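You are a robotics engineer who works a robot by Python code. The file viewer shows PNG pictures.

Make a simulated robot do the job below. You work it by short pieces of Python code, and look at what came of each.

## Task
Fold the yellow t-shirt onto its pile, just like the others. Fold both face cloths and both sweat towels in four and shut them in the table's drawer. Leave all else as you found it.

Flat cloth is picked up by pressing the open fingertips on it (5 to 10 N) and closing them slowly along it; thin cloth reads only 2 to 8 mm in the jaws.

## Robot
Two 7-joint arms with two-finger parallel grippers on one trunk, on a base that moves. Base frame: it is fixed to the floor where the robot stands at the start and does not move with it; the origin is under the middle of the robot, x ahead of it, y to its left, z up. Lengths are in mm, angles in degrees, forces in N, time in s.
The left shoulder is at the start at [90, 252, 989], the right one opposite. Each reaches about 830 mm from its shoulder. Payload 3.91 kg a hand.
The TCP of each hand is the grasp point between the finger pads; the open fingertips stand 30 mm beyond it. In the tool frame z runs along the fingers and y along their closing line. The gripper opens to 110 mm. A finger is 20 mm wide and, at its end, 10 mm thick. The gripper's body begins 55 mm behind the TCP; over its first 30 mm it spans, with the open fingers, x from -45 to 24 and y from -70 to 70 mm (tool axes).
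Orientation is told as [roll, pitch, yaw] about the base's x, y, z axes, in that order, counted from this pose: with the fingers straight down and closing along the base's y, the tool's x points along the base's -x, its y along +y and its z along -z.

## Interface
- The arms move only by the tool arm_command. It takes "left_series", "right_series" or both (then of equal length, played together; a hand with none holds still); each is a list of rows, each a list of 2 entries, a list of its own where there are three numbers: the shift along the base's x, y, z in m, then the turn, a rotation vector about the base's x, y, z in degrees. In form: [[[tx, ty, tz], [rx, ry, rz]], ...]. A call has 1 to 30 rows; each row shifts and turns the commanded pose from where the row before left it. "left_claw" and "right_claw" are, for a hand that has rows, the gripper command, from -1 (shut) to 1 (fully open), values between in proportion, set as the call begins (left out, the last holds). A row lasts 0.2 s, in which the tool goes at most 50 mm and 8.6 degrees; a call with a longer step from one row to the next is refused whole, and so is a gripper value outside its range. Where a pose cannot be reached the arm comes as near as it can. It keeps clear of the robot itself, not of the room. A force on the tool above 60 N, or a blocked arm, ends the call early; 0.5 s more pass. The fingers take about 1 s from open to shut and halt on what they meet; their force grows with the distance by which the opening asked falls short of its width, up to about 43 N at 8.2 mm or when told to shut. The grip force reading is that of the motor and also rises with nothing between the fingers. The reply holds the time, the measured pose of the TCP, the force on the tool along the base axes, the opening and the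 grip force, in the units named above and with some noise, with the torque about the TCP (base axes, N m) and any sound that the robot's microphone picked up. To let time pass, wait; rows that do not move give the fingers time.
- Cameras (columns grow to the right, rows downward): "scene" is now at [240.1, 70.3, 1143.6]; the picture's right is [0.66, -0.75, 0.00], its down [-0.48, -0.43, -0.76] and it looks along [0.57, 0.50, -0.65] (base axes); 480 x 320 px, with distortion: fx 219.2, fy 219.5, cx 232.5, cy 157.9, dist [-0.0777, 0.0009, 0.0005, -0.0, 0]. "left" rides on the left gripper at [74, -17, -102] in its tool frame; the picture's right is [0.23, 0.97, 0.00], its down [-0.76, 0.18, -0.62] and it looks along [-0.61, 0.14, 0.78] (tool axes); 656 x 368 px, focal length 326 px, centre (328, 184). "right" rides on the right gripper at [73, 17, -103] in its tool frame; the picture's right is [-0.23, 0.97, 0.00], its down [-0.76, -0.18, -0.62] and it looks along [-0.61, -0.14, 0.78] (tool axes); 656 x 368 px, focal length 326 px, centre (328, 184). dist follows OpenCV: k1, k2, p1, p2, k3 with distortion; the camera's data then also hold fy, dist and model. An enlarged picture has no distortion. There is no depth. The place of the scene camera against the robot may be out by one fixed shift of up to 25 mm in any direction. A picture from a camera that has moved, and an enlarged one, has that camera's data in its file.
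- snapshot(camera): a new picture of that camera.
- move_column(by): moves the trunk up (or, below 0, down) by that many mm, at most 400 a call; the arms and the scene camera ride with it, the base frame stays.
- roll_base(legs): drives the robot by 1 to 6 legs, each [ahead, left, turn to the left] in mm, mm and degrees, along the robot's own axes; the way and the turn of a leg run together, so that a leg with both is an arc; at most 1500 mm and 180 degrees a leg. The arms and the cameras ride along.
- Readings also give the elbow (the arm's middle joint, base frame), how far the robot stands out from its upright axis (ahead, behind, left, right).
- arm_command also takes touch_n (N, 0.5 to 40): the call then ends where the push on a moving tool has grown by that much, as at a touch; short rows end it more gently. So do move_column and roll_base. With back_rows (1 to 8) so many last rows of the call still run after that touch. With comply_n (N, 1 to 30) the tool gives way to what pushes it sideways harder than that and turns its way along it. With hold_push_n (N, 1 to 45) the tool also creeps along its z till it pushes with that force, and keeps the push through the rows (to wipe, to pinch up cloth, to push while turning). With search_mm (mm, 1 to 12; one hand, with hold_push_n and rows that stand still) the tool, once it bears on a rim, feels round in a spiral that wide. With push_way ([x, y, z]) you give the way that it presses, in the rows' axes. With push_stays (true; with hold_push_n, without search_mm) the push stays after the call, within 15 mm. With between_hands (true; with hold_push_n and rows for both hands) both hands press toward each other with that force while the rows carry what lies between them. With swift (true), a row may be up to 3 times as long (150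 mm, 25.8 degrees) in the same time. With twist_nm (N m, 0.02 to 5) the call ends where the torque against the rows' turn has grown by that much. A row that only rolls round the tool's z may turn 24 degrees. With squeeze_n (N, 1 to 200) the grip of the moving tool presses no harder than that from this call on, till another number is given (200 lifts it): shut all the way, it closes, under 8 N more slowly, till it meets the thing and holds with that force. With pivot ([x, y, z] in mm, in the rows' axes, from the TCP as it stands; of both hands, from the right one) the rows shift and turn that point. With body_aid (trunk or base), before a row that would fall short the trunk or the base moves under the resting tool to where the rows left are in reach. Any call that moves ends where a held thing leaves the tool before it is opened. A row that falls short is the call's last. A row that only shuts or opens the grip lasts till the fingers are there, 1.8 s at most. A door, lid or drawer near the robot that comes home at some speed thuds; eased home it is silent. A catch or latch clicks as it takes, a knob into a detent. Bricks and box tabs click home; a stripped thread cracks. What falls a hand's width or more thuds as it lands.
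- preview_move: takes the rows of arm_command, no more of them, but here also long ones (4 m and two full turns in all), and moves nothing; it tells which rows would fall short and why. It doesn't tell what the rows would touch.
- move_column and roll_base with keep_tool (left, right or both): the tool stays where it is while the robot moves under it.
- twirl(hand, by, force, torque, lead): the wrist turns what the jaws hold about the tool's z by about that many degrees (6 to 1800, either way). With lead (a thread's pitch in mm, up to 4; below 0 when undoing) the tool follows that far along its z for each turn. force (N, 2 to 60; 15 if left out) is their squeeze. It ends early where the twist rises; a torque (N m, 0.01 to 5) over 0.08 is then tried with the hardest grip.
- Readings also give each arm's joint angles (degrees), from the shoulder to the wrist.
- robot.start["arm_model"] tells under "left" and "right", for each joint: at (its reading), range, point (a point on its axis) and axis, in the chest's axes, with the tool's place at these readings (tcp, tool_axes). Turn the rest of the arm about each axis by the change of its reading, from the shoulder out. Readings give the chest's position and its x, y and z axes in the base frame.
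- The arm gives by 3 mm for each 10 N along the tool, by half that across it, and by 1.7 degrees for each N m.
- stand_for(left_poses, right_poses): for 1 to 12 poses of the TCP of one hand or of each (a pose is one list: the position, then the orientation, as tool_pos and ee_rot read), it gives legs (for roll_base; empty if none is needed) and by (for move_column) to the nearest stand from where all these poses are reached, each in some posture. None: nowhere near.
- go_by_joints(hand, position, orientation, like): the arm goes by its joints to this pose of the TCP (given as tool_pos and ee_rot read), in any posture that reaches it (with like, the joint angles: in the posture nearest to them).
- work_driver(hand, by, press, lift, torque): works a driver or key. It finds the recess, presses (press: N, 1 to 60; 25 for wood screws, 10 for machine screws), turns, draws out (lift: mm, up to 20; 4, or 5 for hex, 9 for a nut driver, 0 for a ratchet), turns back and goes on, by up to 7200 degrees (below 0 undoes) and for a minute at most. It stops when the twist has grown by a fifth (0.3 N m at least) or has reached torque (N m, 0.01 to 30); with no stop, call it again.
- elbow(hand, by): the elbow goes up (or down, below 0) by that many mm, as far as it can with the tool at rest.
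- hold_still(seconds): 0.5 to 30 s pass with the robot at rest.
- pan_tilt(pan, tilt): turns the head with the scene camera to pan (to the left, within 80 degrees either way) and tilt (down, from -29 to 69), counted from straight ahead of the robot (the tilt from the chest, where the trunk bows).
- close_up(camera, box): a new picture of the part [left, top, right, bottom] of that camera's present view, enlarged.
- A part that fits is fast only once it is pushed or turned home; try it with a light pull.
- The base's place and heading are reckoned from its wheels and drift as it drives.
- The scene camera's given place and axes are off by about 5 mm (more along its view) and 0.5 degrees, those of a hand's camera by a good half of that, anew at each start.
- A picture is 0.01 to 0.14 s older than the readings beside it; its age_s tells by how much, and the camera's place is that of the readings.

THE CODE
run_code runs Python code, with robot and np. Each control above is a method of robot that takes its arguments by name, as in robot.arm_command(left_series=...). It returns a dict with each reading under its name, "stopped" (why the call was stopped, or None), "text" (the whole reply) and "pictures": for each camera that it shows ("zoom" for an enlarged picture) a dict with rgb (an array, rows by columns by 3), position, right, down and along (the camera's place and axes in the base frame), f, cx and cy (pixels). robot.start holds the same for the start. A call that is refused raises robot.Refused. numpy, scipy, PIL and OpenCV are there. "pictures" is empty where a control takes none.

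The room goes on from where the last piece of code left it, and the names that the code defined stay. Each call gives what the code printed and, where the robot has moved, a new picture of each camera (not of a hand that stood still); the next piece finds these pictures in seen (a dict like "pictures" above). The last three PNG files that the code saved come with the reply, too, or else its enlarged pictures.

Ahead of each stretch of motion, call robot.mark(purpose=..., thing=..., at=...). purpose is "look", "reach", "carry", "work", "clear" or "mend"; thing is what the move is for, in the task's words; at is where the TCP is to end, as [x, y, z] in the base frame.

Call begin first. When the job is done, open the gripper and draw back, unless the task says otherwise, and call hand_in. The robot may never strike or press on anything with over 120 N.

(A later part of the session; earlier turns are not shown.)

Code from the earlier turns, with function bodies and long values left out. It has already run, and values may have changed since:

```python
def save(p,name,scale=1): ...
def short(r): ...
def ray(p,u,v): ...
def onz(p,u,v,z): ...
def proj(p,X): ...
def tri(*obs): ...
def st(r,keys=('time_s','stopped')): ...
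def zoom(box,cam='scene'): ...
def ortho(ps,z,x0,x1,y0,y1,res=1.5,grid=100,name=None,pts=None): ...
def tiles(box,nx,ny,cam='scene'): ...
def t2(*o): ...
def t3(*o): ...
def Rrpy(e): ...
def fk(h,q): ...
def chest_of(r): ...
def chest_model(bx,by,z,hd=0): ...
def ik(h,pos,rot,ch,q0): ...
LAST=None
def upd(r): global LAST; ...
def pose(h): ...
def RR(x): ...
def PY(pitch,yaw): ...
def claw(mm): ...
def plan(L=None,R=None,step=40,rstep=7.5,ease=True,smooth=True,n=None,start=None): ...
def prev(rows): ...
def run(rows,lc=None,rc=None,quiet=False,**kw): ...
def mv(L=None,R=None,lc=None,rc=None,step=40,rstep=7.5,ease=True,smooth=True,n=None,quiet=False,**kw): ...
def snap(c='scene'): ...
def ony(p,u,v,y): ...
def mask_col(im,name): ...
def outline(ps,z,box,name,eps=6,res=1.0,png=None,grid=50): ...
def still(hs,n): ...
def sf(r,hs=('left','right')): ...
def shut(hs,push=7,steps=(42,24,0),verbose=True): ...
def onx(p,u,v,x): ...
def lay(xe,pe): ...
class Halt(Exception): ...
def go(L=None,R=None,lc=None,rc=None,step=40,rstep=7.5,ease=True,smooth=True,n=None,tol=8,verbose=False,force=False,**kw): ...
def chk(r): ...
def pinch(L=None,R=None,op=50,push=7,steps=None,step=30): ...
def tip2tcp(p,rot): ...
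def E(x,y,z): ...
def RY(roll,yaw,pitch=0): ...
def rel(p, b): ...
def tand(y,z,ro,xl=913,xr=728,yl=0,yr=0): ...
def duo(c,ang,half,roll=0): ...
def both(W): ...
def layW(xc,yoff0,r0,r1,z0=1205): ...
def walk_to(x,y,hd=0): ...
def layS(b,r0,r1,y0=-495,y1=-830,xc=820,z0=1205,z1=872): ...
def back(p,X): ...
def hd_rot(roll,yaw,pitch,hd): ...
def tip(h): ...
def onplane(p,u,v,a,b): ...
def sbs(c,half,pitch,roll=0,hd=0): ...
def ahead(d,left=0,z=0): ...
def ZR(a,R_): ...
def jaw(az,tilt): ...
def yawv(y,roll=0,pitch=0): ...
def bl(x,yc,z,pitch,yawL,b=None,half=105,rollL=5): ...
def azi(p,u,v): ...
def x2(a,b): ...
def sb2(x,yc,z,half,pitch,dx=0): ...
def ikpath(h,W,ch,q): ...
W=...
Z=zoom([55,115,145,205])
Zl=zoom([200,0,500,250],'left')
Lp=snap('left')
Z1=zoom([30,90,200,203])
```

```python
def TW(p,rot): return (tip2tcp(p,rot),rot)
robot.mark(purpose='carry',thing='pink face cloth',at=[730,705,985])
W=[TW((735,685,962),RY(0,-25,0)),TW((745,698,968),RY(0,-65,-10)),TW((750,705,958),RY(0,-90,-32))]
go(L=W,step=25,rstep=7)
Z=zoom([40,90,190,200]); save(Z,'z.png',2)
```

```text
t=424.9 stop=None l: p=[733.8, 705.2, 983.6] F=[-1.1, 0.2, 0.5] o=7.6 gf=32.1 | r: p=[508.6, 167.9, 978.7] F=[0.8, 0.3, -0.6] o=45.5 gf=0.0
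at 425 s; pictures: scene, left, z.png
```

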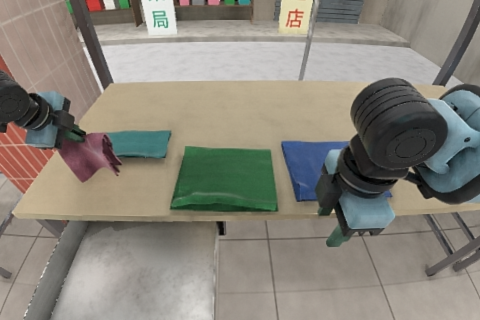

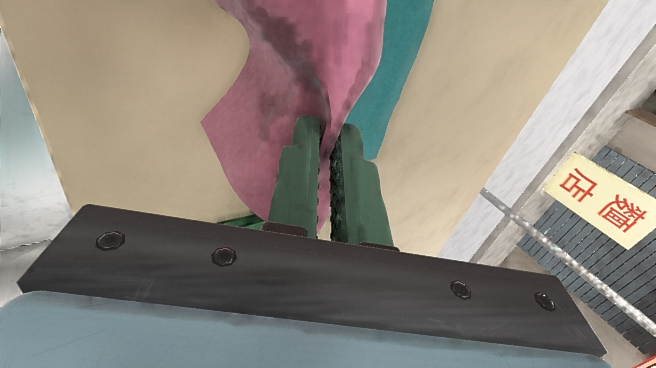

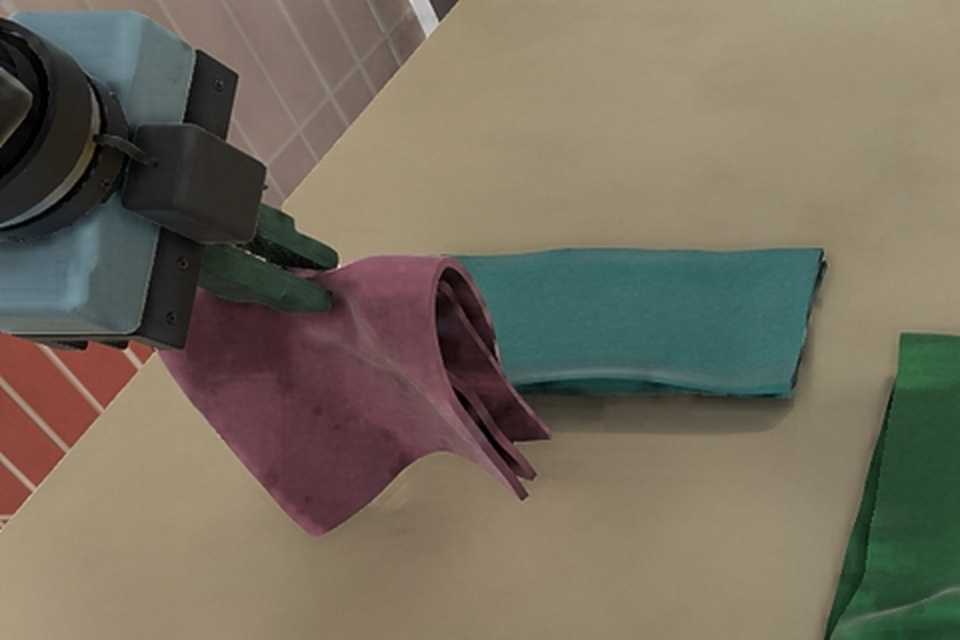

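```python
W=[TW((742,705,935),RY(0,-90,-34)),TW((712,705,898),RY(0,-90,-38)),TW((675,705,856),RY(0,-90,-42)),TW((640,705,824),RY(0,-90,-45))]
go(L=W,step=16,rstep=7)
Z=zoom([40,120,190,230]); save(Z,'z.png',2)
```

```text
t=430.2 stop=None l: p=[619.3, 705.0, 845.2] F=[-1.7, 0.3, 1.3] o=7.6 gf=32.1 | r: p=[508.6, 167.9, 978.7] F=[0.9, 0.3, -0.5] o=45.5 gf=0.0
at 430 s; pictures: scene, left, z.png
```

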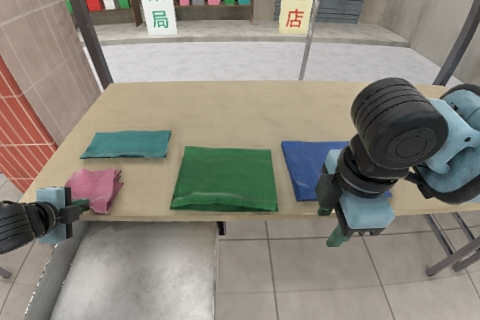

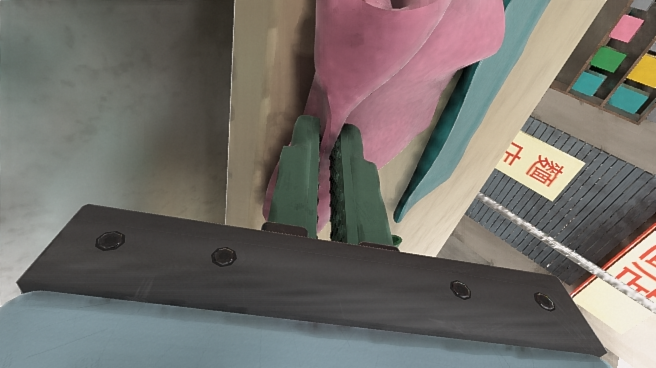

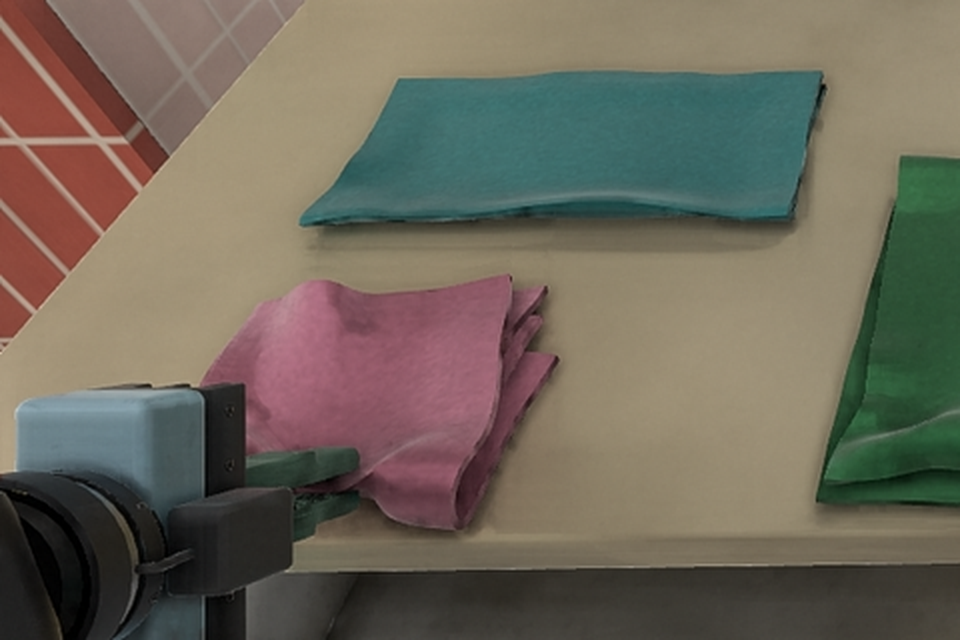

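```python
Z1=zoom([40,120,190,230])
for nm,(u,v) in dict(c1=(510,275),c2=(547,287),c3=(542,318),c4=(557,357),foldR=(462,528),hump=(318,280),l1=(265,303),l2=(203,385)).items():
    print(nm,[onz(Z1,u/2,v/2,z).round() for z in (804,815,830,845)])
Z=zoom([55,155,135,220]); save(Z,'z.png',2)
Zl=zoom([250,0,560,230],'left'); save(Zl,'zl.png',1.5)
ortho([Z1],812,580,860,560,860,res=0.4,grid=50,name='o.png')
```

```text
c1 [array([792., 690., 804.]), array([782., 682., 815.]), array([768., 671., 830.]), array([755., 660., 845.])]
c2 [array([783., 666., 804.]), array([773., 658., 815.]), array([760., 648., 830.]), array([746., 638., 845.])]
c3 [array([760., 660., 804.]), array([751., 653., 815.]), array([738., 643., 830.]), array([725., 633., 845.])]
c4 [array([733., 643., 804.]), array([724., 636., 815.]), array([713., 626., 830.]), array([701., 616., 845.])]
foldR [array([632., 651., 804.]), array([625., 644., 815.]), array([616., 634., 830.]), array([607., 624., 845.])]
hump [array([789., 797., 804.]), array([779., 786., 815.]), array([765., 772., 830.]), array([752., 757., 845.])]
l1 [array([772., 817., 804.]), array([762., 806., 815.]), array([749., 791., 830.]), array([736., 776., 845.])]
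l2 [array([716., 820., 804.]), array([707., 809., 815.]), array([696., 794., 830.]), array([684., 779., 845.])]
at 430 s; pictures: z.png, zl.png, o.png
```

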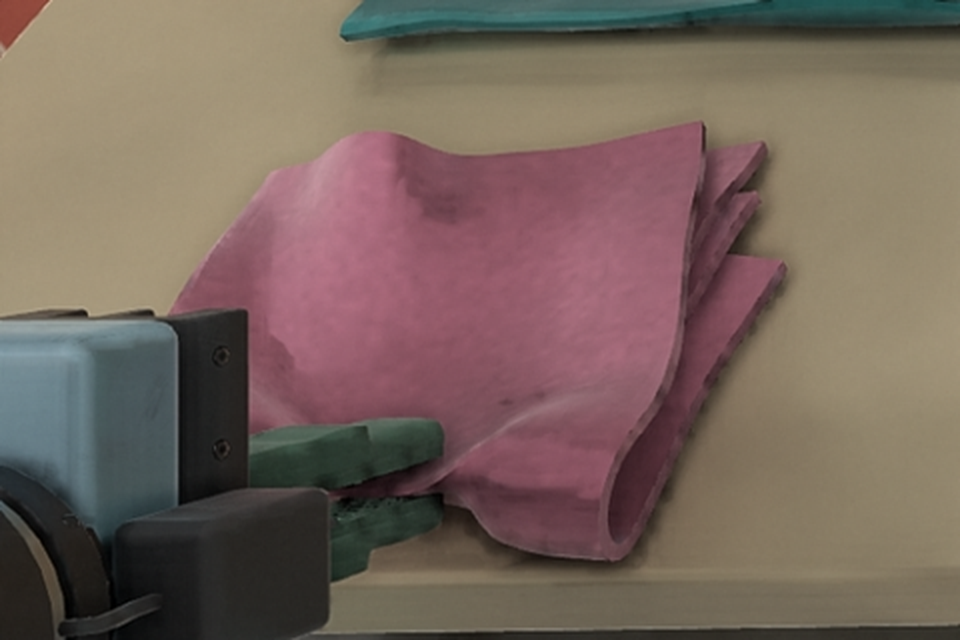

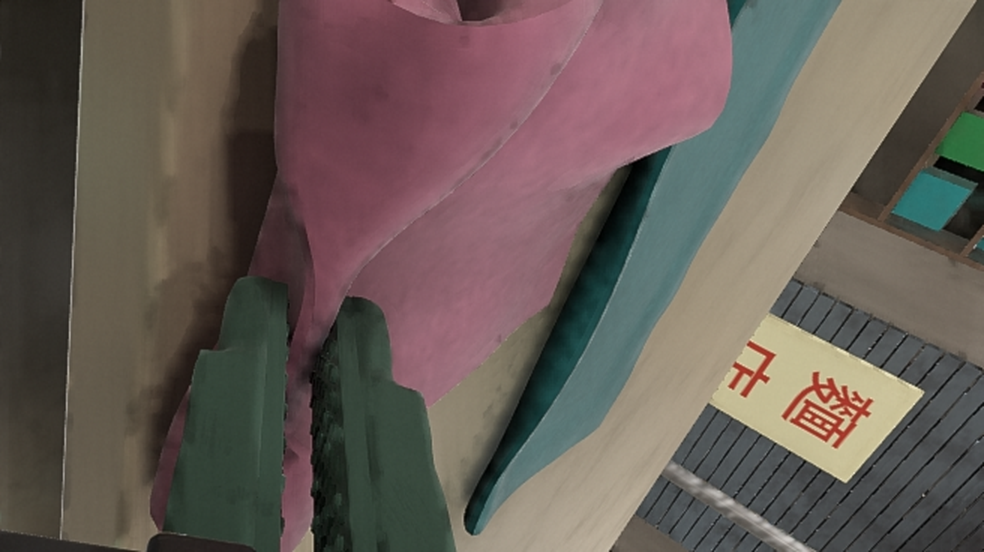

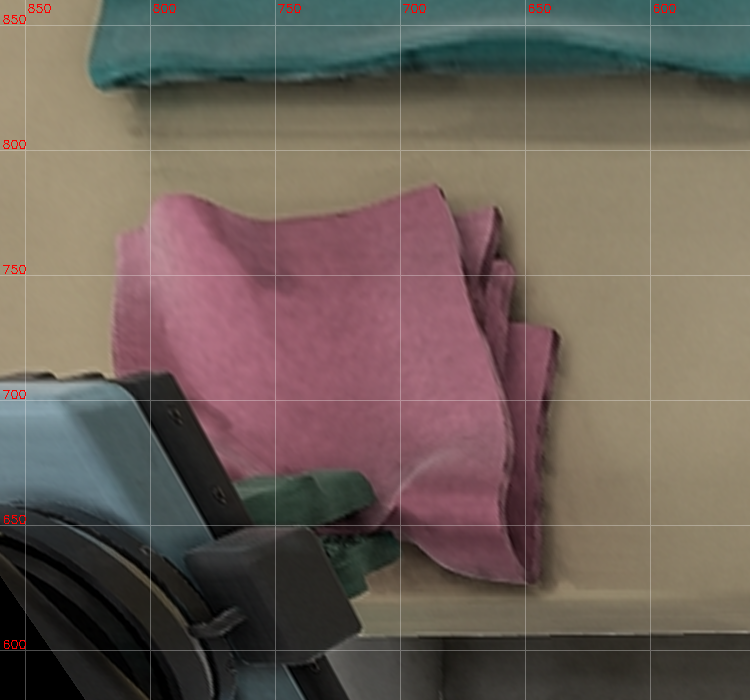

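```python
W=[TW((620,705,816),RY(0,-90,-60)),TW((598,705,808),RY(0,-90,-76))]
go(L=W,step=16,rstep=7)
Z=zoom([40,150,150,230]); save(Z,'z.png',2)
ortho([Z],812,560,840,560,860,res=0.4,grid=50,name='o.png')
```

```text
t=431.8 stop=None l: p=[568.4, 705.0, 814.8] F=[-3.2, -0.1, 2.4] o=7.4 gf=31.6 | r: p=[508.5, 167.9, 978.7] F=[0.7, 0.3, -0.5] o=45.5 gf=0.0
at 432 s; pictures: scene, left, z.png, o.png
```

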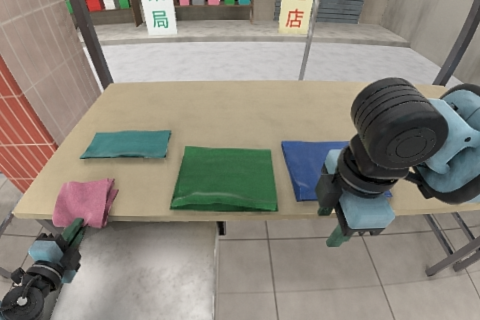

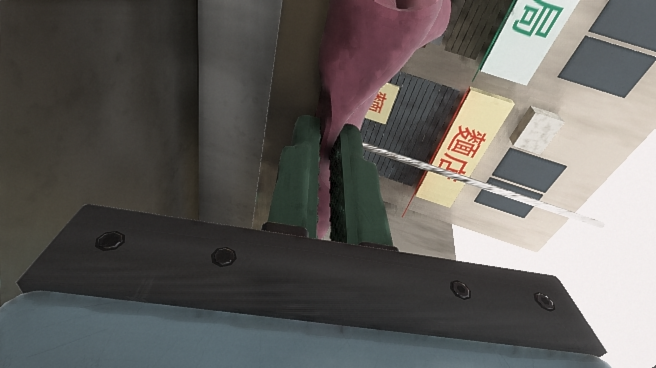

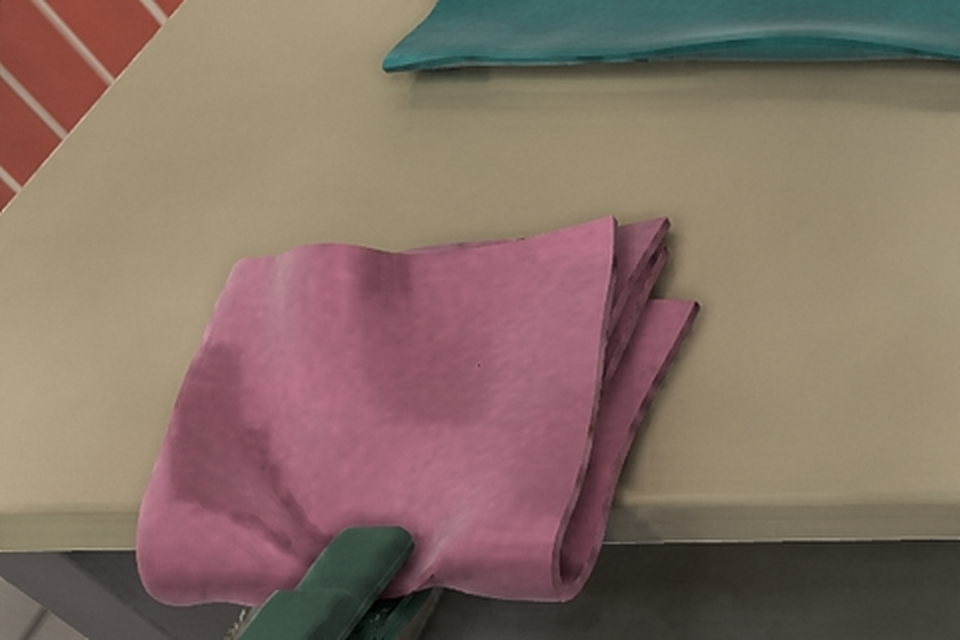

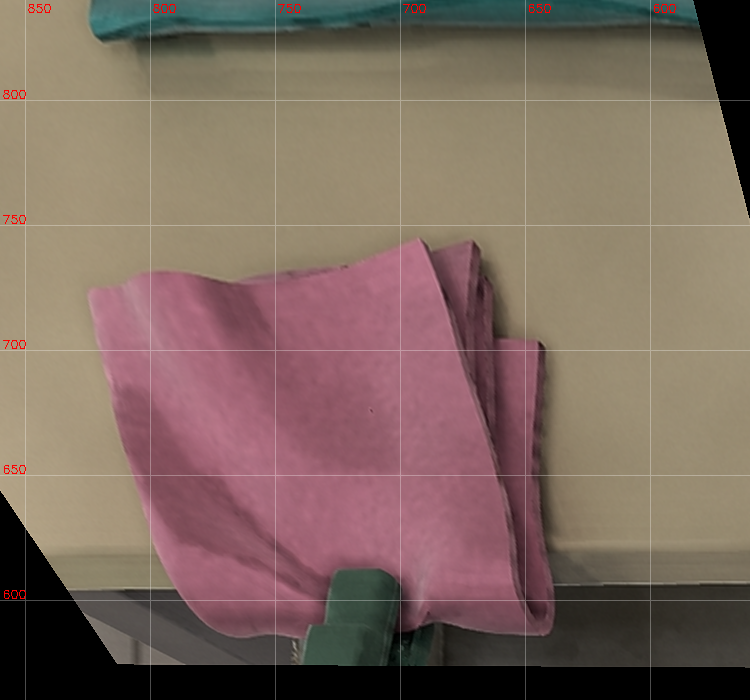

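```python
robot.mark(purpose='carry',thing='pink face cloth',at=[485,690,705])
W=[TW((545,697,818),RY(0,-90,-76)),TW((484,690,826),RY(0,-90,-76))]
go(L=W,step=18,rstep=7)
Z=zoom([20,190,215,320]); save(Z,'z.png',2)
```

```text
t=434.2 stop=None l: p=[455.2, 689.5, 833.9] F=[-3.2, 0.0, 1.4] o=7.4 gf=31.4 | r: p=[508.6, 167.9, 978.7] F=[0.7, 0.3, -0.3] o=45.5 gf=0.1
at 434 s; pictures: scene, left, z.png
```

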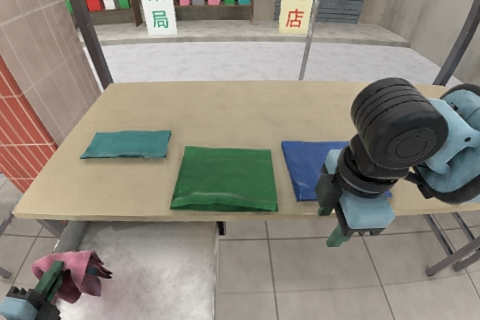

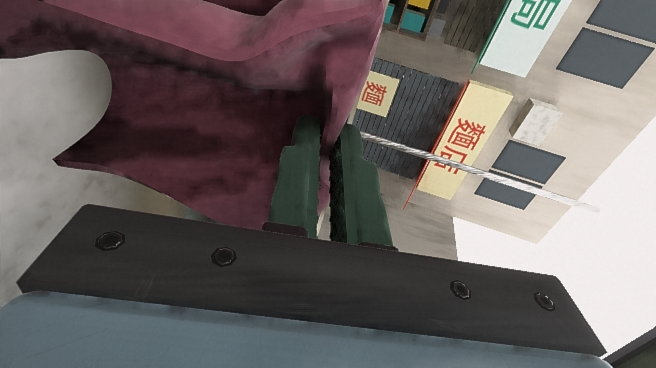

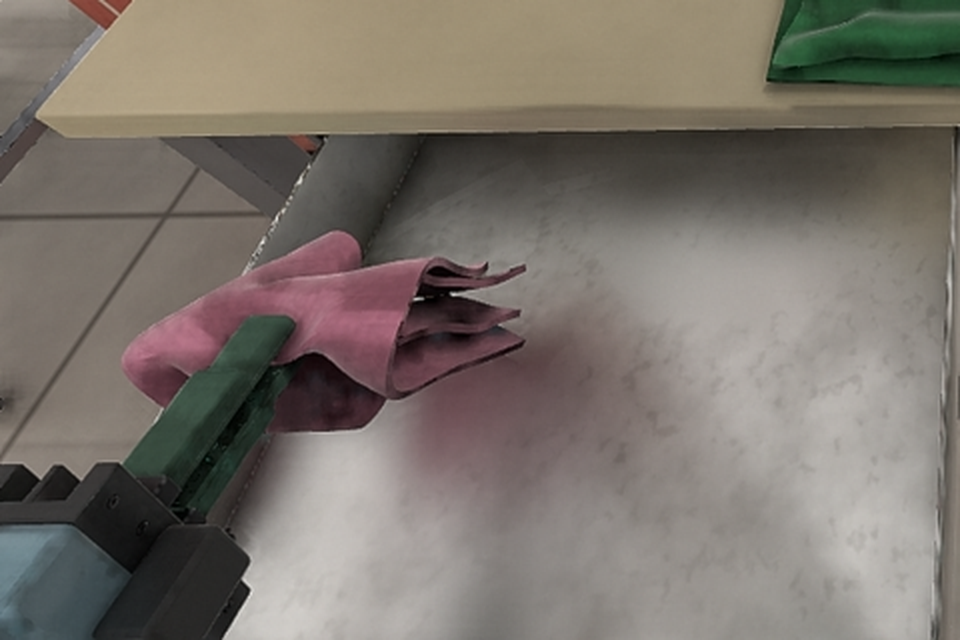

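```python
Lp=snap('left'); Z=zoom([20,190,215,320])
print('c4',t3((Z,524,343,2),(Lp,55,160,1)))
for nm,(u,v) in dict(c1=(487,265),c2=(525,267),c3=(520,313),ll=(368,426),ul=(345,235),loopL=(125,360),foldR=(395,398)).items():
    print(nm,[onz(Z,u/2,v/2,z).round() for z in (700,730,760,790,820)])
Z2=zoom([25,235,125,315]); save(Z2,'z.png',2)
ch=chest_of(LAST); q=LAST['left_joint angles']
ikpath('left',[TW((520,720,830),RY(15,-70,-65)),TW((540,750,820),RY(40,-30,-30)),TW((540,760,800),RY(55,0,0)),TW((540,650,680),RY(50,0,0)),TW((540,560,672),RY(50,0,0))],ch,q)
```

```text
c4 (array([498.9, 629.6, 686.5]), [28.0, 28.0])
c1 [array([571., 680., 700.]), array([559., 662., 730.]), array([547., 644., 760.]), array([536., 626., 790.]), array([524., 609., 820.])]
c2 [array([569., 654., 700.]), array([558., 637., 730.]), array([546., 621., 760.]), array([535., 605., 790.]), array([523., 588., 820.])]
c3 [array([540., 646., 700.]), array([530., 630., 730.]), array([520., 614., 760.]), array([510., 598., 790.]), array([500., 582., 820.])]
ll [array([478., 710., 700.]), array([471., 691., 730.]), array([464., 672., 760.]), array([457., 653., 790.]), array([450., 633., 820.])]
ul [array([591., 785., 700.]), array([578., 762., 730.]), array([566., 739., 760.]), array([553., 716., 790.]), array([541., 693., 820.])]
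loopL [array([514., 879., 700.]), array([505., 851., 730.]), array([497., 823., 760.]), array([488., 796., 790.]), array([479., 768., 820.])]
foldR [array([493., 702., 700.]), array([485., 683., 730.]), array([477., 664., 760.]), array([470., 645., 790.]), array([462., 626., 820.])]
   [493. 717. 842.] (array([ 38.,  89., -71., 139., -40., -64.,  31.]), 0.0, array([ 208.,  912., 1110.]))
   [525. 733. 840.] (array([  53.,   70.,  -59.,  135.,    9., -100.,   20.]), 0.0, array([ 267.,  883., 1023.]))
   [540. 735. 817.] (array([ 104.,   50., -115.,  112.,   49., -114.,   69.]), 0.0, array([ 417.,  818., 1079.]))
   [540. 627. 699.] (array([  90.,   30., -112.,   93.,   50., -107.,   78.]), 0.0, array([456., 722., 996.]))
   [540. 537. 691.] (array([  87.,   17., -110.,   84.,   53., -111.,   81.]), 0.0, array([470., 648., 971.]))
at 437 s; pictures: z.png
```

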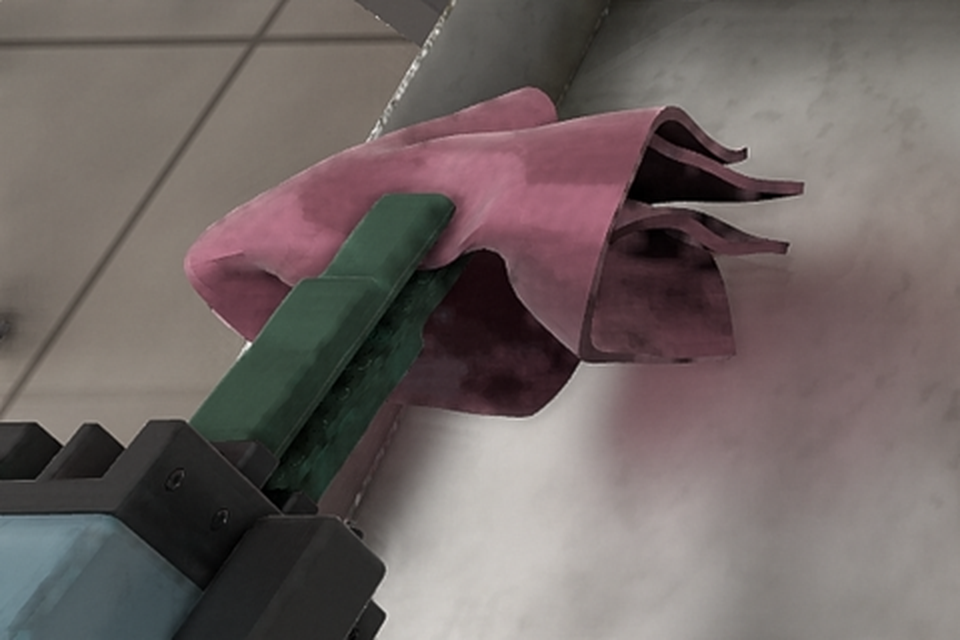

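```python
W=[TW((545,690,815),RY(0,-90,-74)),TW((592,690,800),RY(0,-90,-72))]
go(L=W,step=22)
W=[TW((562,690,775),RY(0,-90,-63)),TW((530,690,741),RY(0,-90,-48)),TW((500,690,704),RY(0,-90,-28)),TW((476,690,676),RY(0,-90,-15))]
go(L=W,step=14,rstep=6)
Z=zoom([30,200,200,320]); save(Z,'z.png',2)
```

```text
t=441.5 stop=None l: p=[564.2, 690.8, 808.8] F=[-3.3, 0.1, 1.1] o=7.4 gf=31.5 | r: p=[508.5, 168.0, 978.7] F=[0.7, 0.2, -0.4] o=45.5 gf=0.0
t=444.4 stop=None l: p=[468.2, 689.5, 707.0] F=[0.5, 0.0, 3.8] o=6.8 gf=29.7 | r: p=[508.4, 167.8, 978.8] F=[0.7, 0.2, -0.6] o=45.5 gf=0.0
at 444 s; pictures: scene, left, z.png
```

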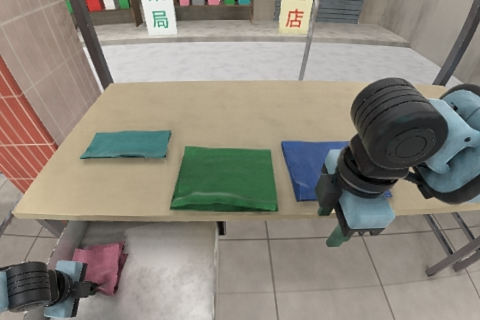

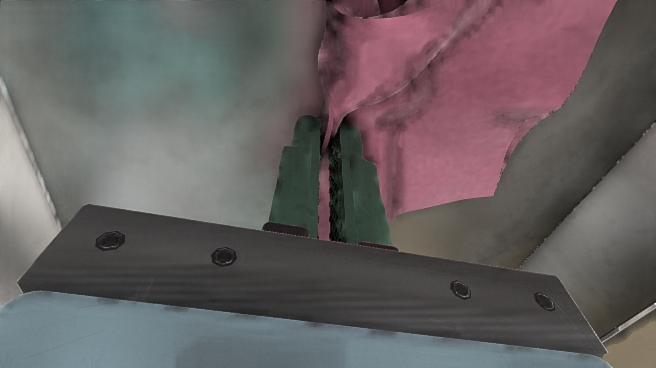

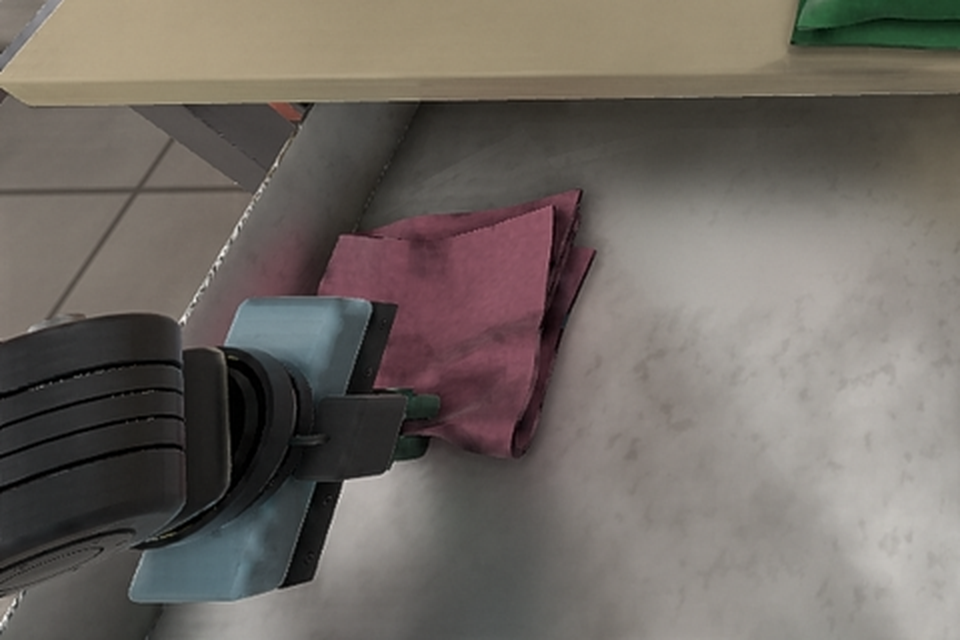

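```python
r=upd(robot.hold_still(seconds=0.5)); st(r)
Lp=snap('left'); Z=zoom([30,200,200,320]); Z2=zoom([70,230,145,300]); save(Z2,'z.png',2); save(Lp,'l.png',1.5)
print('c1',t3((Z,553,206,2),(Lp,496,196,1)))
for nm,(u,v) in dict(c1=(553,206),c2=(581,190),c4=(595,250),tl=(340,236),foldR=(520,456),wallfoot=(360,228),wallfoot2=(418,103)).items():
    print(nm,[onz(Z,u/2,v/2,z).round() for z in (665,675,685,695)])
ortho([Z],682,430,660,560,820,res=0.4,grid=50,name='o.png')
```

```text
t=444.9 stop=None
left: p=[468.2, 689.4, 707.0] rot=[14.9, -0.1, -90.2] F=[0.4, 0.0, 3.7] open=6.8 gf=29.5 j=[56.9, 76.0, -76.7, 123.5, 35.9, -54.6, -26.3] el=[253.0, 895.1, 1050.0]
right: p=[508.4, 167.8, 978.6] rot=[-0.3, -0.1, 89.5] F=[0.8, 0.2, -0.4] open=45.5 gf=0.0 j=[107.0, 42.5, -73.9, 128.4, 90.2, -101.7, -4.8] el=[450.0, -129.1, 1105.0]
base=[126.3, 326.8, 0.1] chest=[171.6, 327.5, 1149.8] cx=[0.8956, -0.0035, -0.4449] trav=[-404.0, 111.0] out=[440.0, 290.0, 640.0, 530.0] head=[-0.1, 45.0]
stops so far: 2, the hardest at 77 N
c1 (array([599.2, 655.3, 683.6]), [1.7, 1.7])
c1 [array([609., 667., 665.]), array([604., 661., 675.]), array([600., 656., 685.]), array([596., 651., 695.])]
c2 [array([619., 652., 665.]), array([615., 647., 675.]), array([611., 642., 685.]), array([606., 636., 695.])]
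c4 [array([580., 629., 665.]), array([576., 624., 675.]), array([572., 619., 685.]), array([569., 615., 695.])]
tl [array([590., 798., 665.]), array([586., 790., 675.]), array([582., 783., 685.]), array([578., 775., 695.])]
foldR [array([468., 632., 665.]), array([466., 628., 675.]), array([464., 623., 685.]), array([462., 618., 695.])]
wallfoot [array([595., 787., 665.]), array([591., 780., 675.]), array([587., 773., 685.]), array([583., 765., 695.])]
wallfoot2 [array([684., 792., 665.]), array([678., 784., 675.]), array([673., 777., 685.]), array([667., 770., 695.])]
at 445 s; pictures: scene, z.png, l.png, o.png
```

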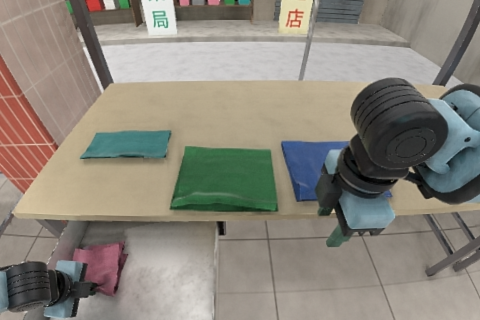

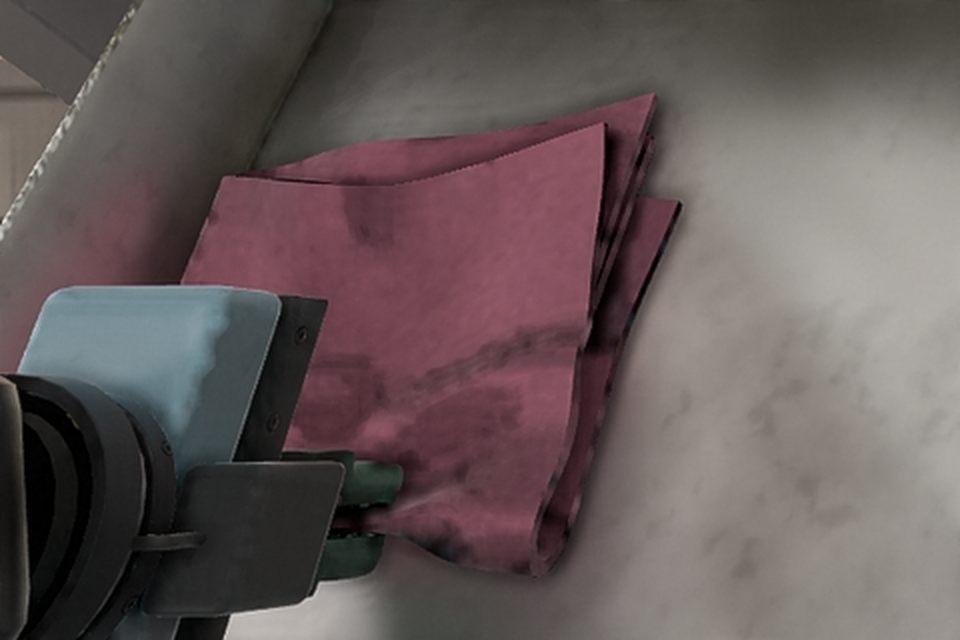

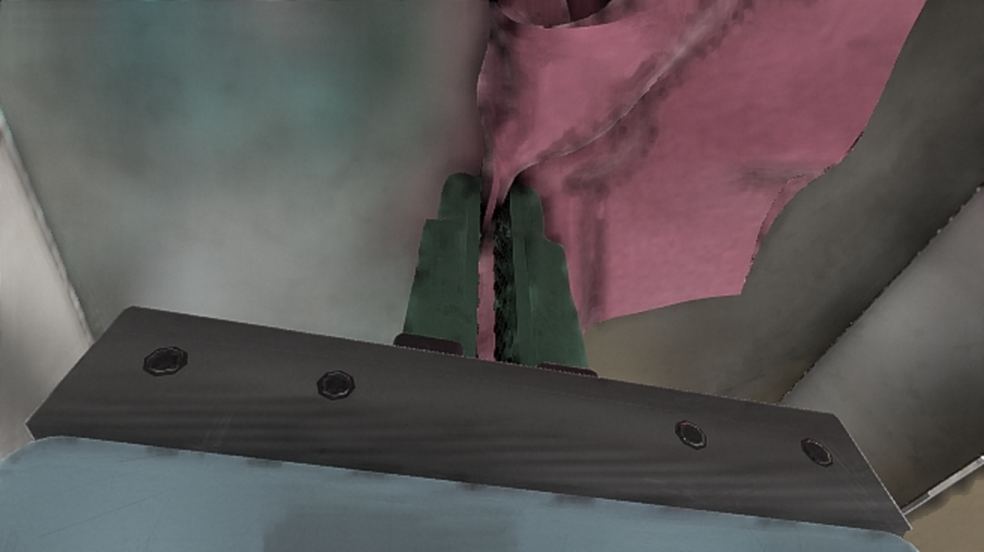

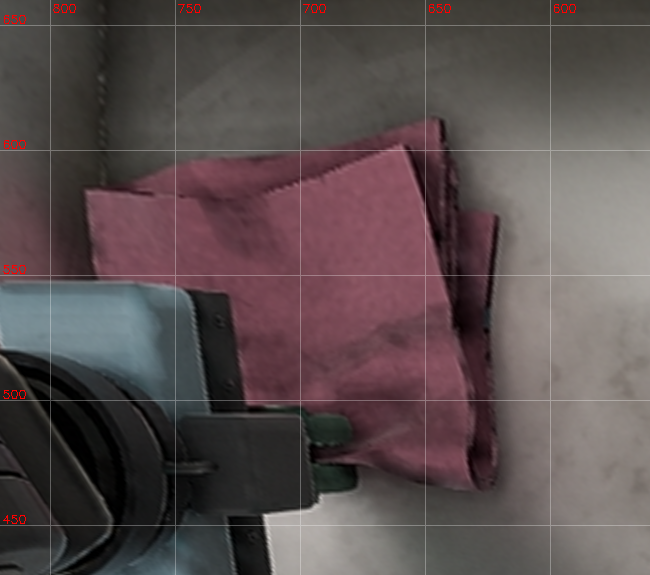

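```python
robot.mark(purpose='carry',thing='pink face cloth',at=[580,690,703])
W=[TW((500,690,680),RY(0,-90,-24)),TW((545,690,682),RY(0,-90,-42))]
go(L=W,step=12,rstep=5)
Z=zoom([30,200,200,320]); save(Z,'z.png',2); Lp=snap('left'); save(Lp,'l.png',1.5)
```

```text
t=446.6 stop=None l: p=[523.7, 690.5, 702.2] F=[-2.0, 0.4, 1.1] o=6.7 gf=28.2 | r: p=[508.5, 167.9, 978.7] F=[0.8, 0.2, -0.2] o=45.5 gf=0.1
at 447 s; pictures: scene, left, z.png, l.png
```

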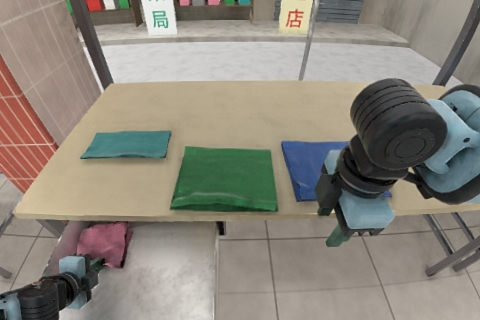

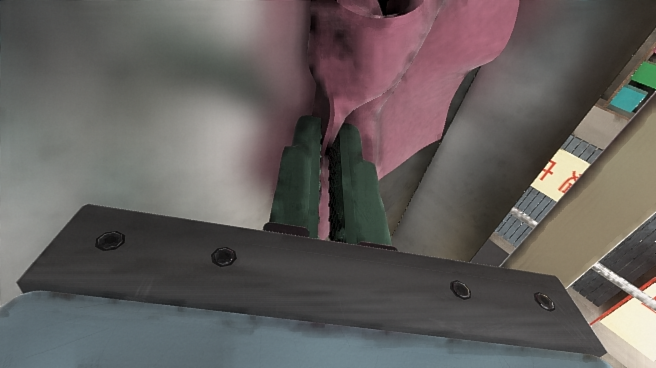

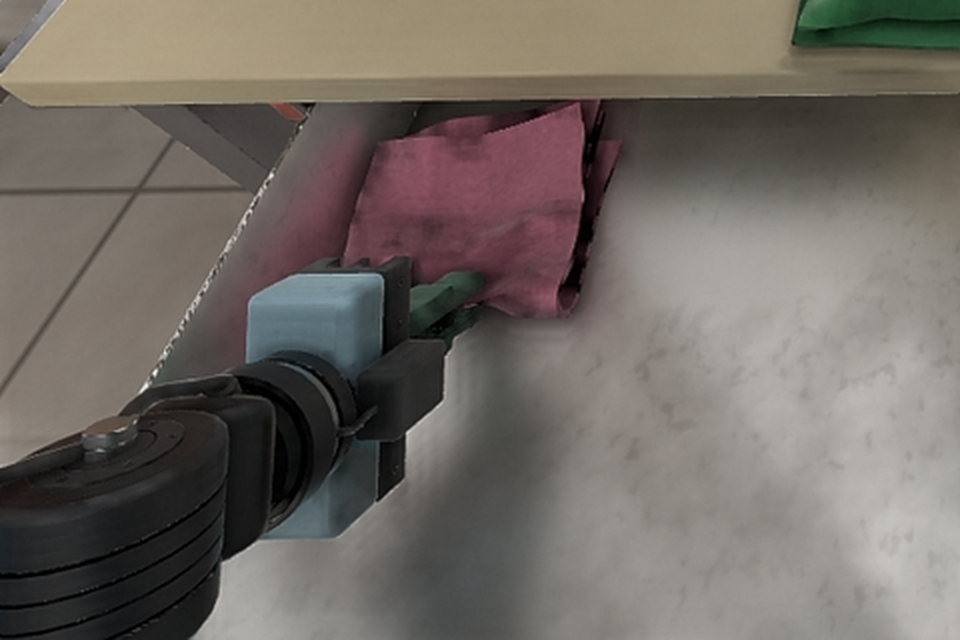

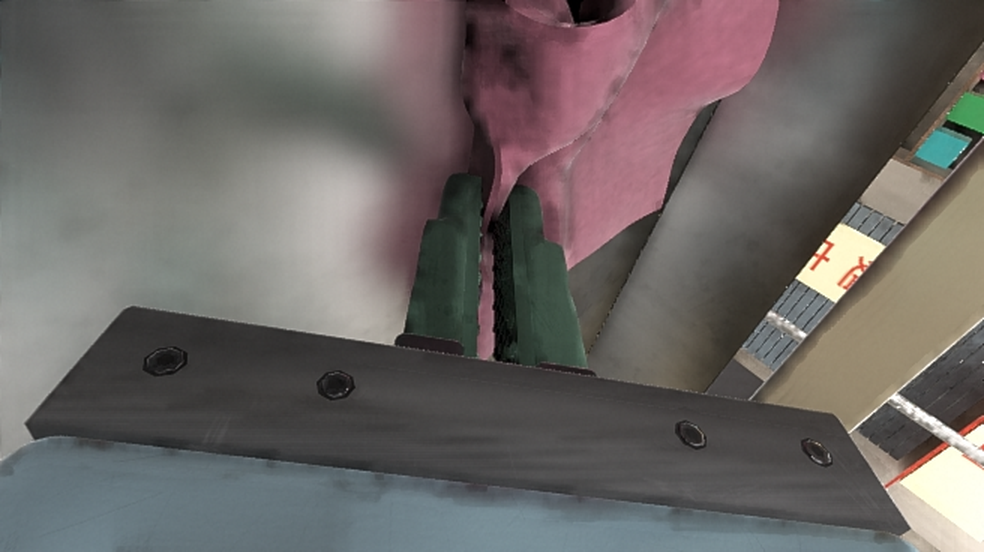

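```python
print(Lp['position'])
for z in (660,666,672):
    print(z,[onz(Lp,u/1.5,v/1.5,z).round() for u,v in [(719,102),(660,215),(598,340)]])
for x in (700,715,730,750):
    print('top',x,[onx(Lp,u/1.5,v/1.5,x) for u,v in [(980,45),(710,388)]])
print('c1',t3((Z,580,102,2),(Lp,662,208,1.5)))
Zl=zoom([370,40,560,250],'left'); save(Zl,'zl.png',1.5)
```

```text
[442.6 764.7 766.4]
660 [array([729., 702., 660.]), array([731., 627., 660.]), array([739., 504., 660.])]
666 [array([713., 706., 666.]), array([714., 635., 666.]), array([722., 518., 666.])]
672 [array([697., 709., 672.]), array([698., 643., 672.]), array([706., 533., 672.])]
top 700 [array([700., 761., 746.]), array([700., 567., 748.])]
top 715 [array([715., 761., 745.]), array([715., 556., 747.])]
top 730 [array([730., 761., 743.]), array([730., 544., 746.])]
top 750 [array([750., 761., 742.]), array([750., 529., 745.])]
c1 (array([670.7, 662.4, 684.1]), [3.4, 3.4])
at 447 s; pictures: zl.png
```

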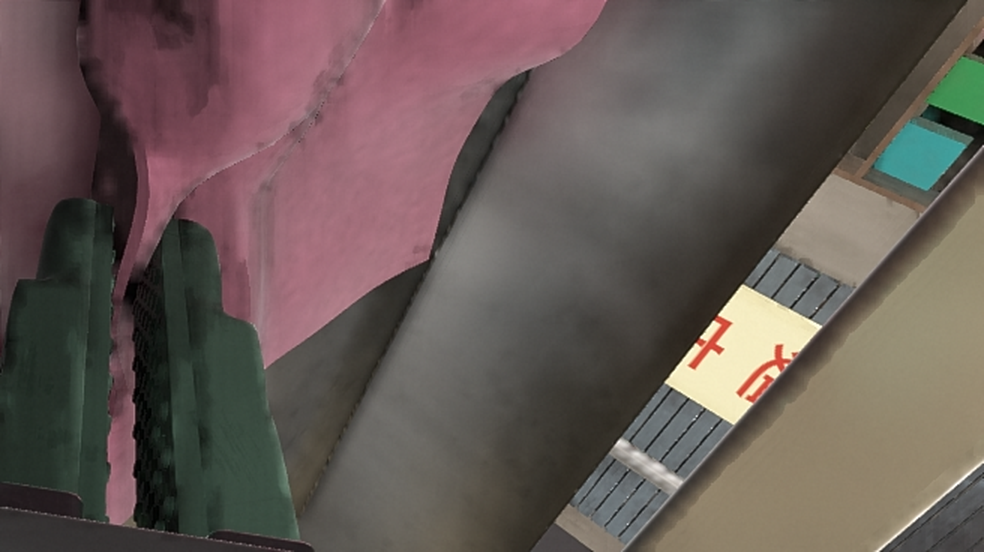

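```python
go(L=[TW((570,686,682),RY(0,-90,-42))],step=10)
robot.mark(purpose='clear',thing='pink face cloth',at=[520,690,800])
go(L=[TW((569,686,690),RY(0,-90,-42))],lc=30,n=4)
go(L=[TW((545,686,720),RY(0,-90,-38)),TW((535,690,790),RY(0,-90,-15))],step=30)
Z=zoom([30,200,200,320]); save(Z,'z.png',2); Lp=snap('left'); save(Lp,'l.png',1.5)
```

```text
t=447.9 stop=None l: p=[550.5, 686.0, 704.6] F=[-2.1, 0.1, 1.0] o=6.7 gf=27.8 | r: p=[508.5, 167.9, 978.7] F=[0.7, 0.0, -0.4] o=45.5 gf=0.0
t=448.9 stop=None l: p=[549.0, 685.9, 712.6] F=[-1.7, 0.2, 0.5] o=29.5 gf=0.1 | r: p=[508.5, 167.9, 978.7] F=[0.8, -0.1, -0.2] o=45.5 gf=0.0
t=450.5 stop=None l: p=[527.0, 689.3, 818.9] F=[-0.7, 0.1, 0.2] o=29.5 gf=0.0 | r: p=[508.5, 167.9, 978.7] F=[0.6, 0.1, -0.2] o=45.5 gf=0.1
at 451 s; pictures: scene, left, z.png, l.png
```

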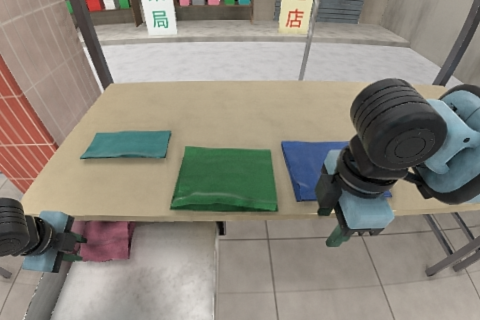

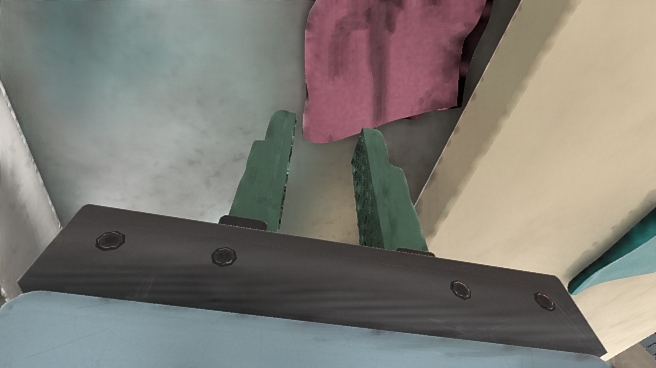

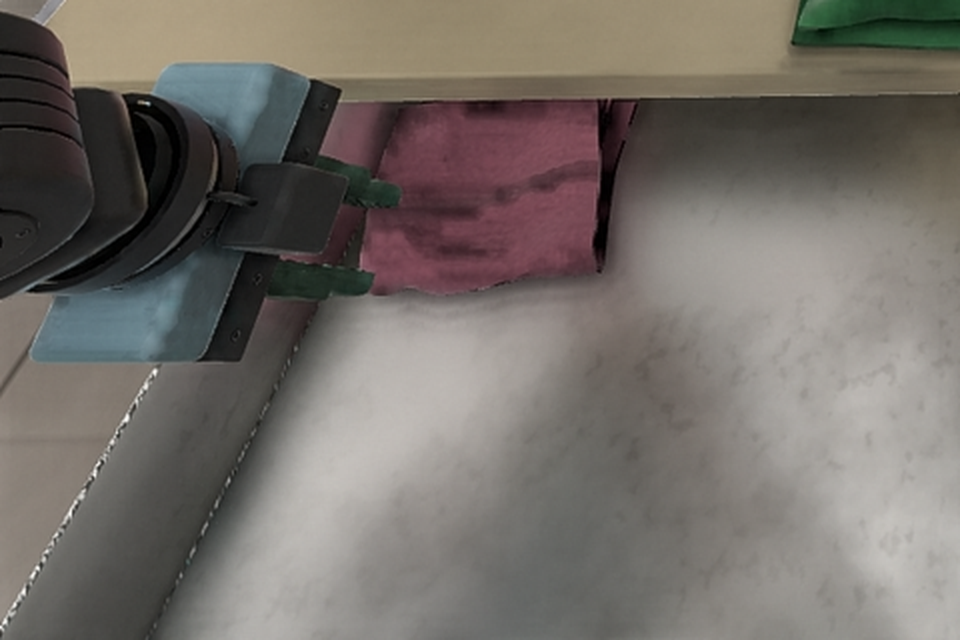

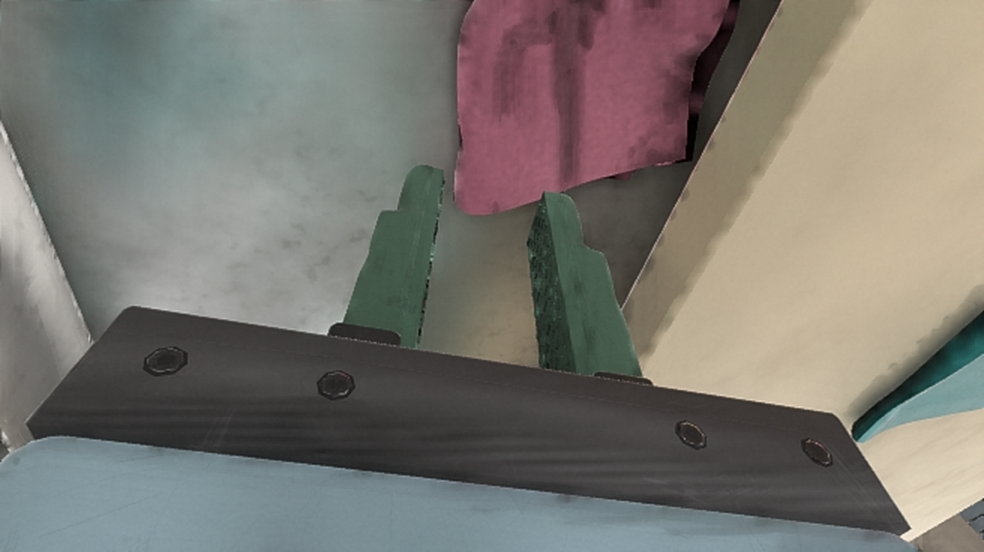

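```python
robot.mark(purpose='reach',thing='teal face cloth',at=[892,685,838])
W=[((570,690,880),RY(0,-78,-10)),((700,688,905),RY(0,-35,-8)),((815,685,882),RY(0,0,-7))]
go(L=W,lc=58,step=45)
t0=LAST['time_s']
chk(robot.roll_base(legs=[[76,0,0]]))
Lp=snap('left'); save(Lp,'l.png',1.5)
outline([Lp],806,(800,1010,500,860),'teal',res=0.6,eps=4,png='o.png')
```

```text
t=453.8 stop=None l: p=[814.9, 685.5, 881.3] F=[-0.1, -0.3, 0.0] o=57.6 gf=0.1 | r: p=[508.4, 168.1, 978.8] F=[0.5, -0.1, -0.2] o=45.5 gf=0.1
t=455.1 stop=None
left: p=[891.9, 685.5, 881.0] rot=[-0.2, -6.9, 0.0] F=[-0.3, 0.1, 0.1] open=57.6 gf=0.0 j=[98.6, 29.1, -58.7, 44.9, 62.1, -87.1, 10.7] el=[560.9, 716.9, 1062.0]
right: p=[585.8, 167.7, 978.5] rot=[-0.2, -0.1, 89.6] F=[0.5, -0.1, -0.1] open=45.5 gf=0.2 j=[107.0, 42.5, -73.9, 128.5, 90.3, -101.7, -4.8] el=[528.0, -128.7, 1104.9]
base=[204.2, 324.8, -0.2] chest=[249.5, 327.1, 1149.4] cx=[0.8951, -0.0031, -0.4459] trav=[-404.0, 111.0] out=[720.0, 290.0, 460.0, 530.0] head=[-0.1, 45.0]
stops so far: 2, the hardest at 77 N
teal poly [[975, 549], [973, 612], [948, 621], [944, 630], [919, 643], [924, 651], [975, 648], [973, 744], [946, 731], [919, 730], [918, 735], [942, 760], [946, 772], [969, 793], [969, 834], [904, 826], [830, 830], [826, 825], [829, 778], [886, 544]] area 31078 rect (907, 690) 144 290 86.2
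at 455 s; pictures: scene, right, left, l.png, o.png
```

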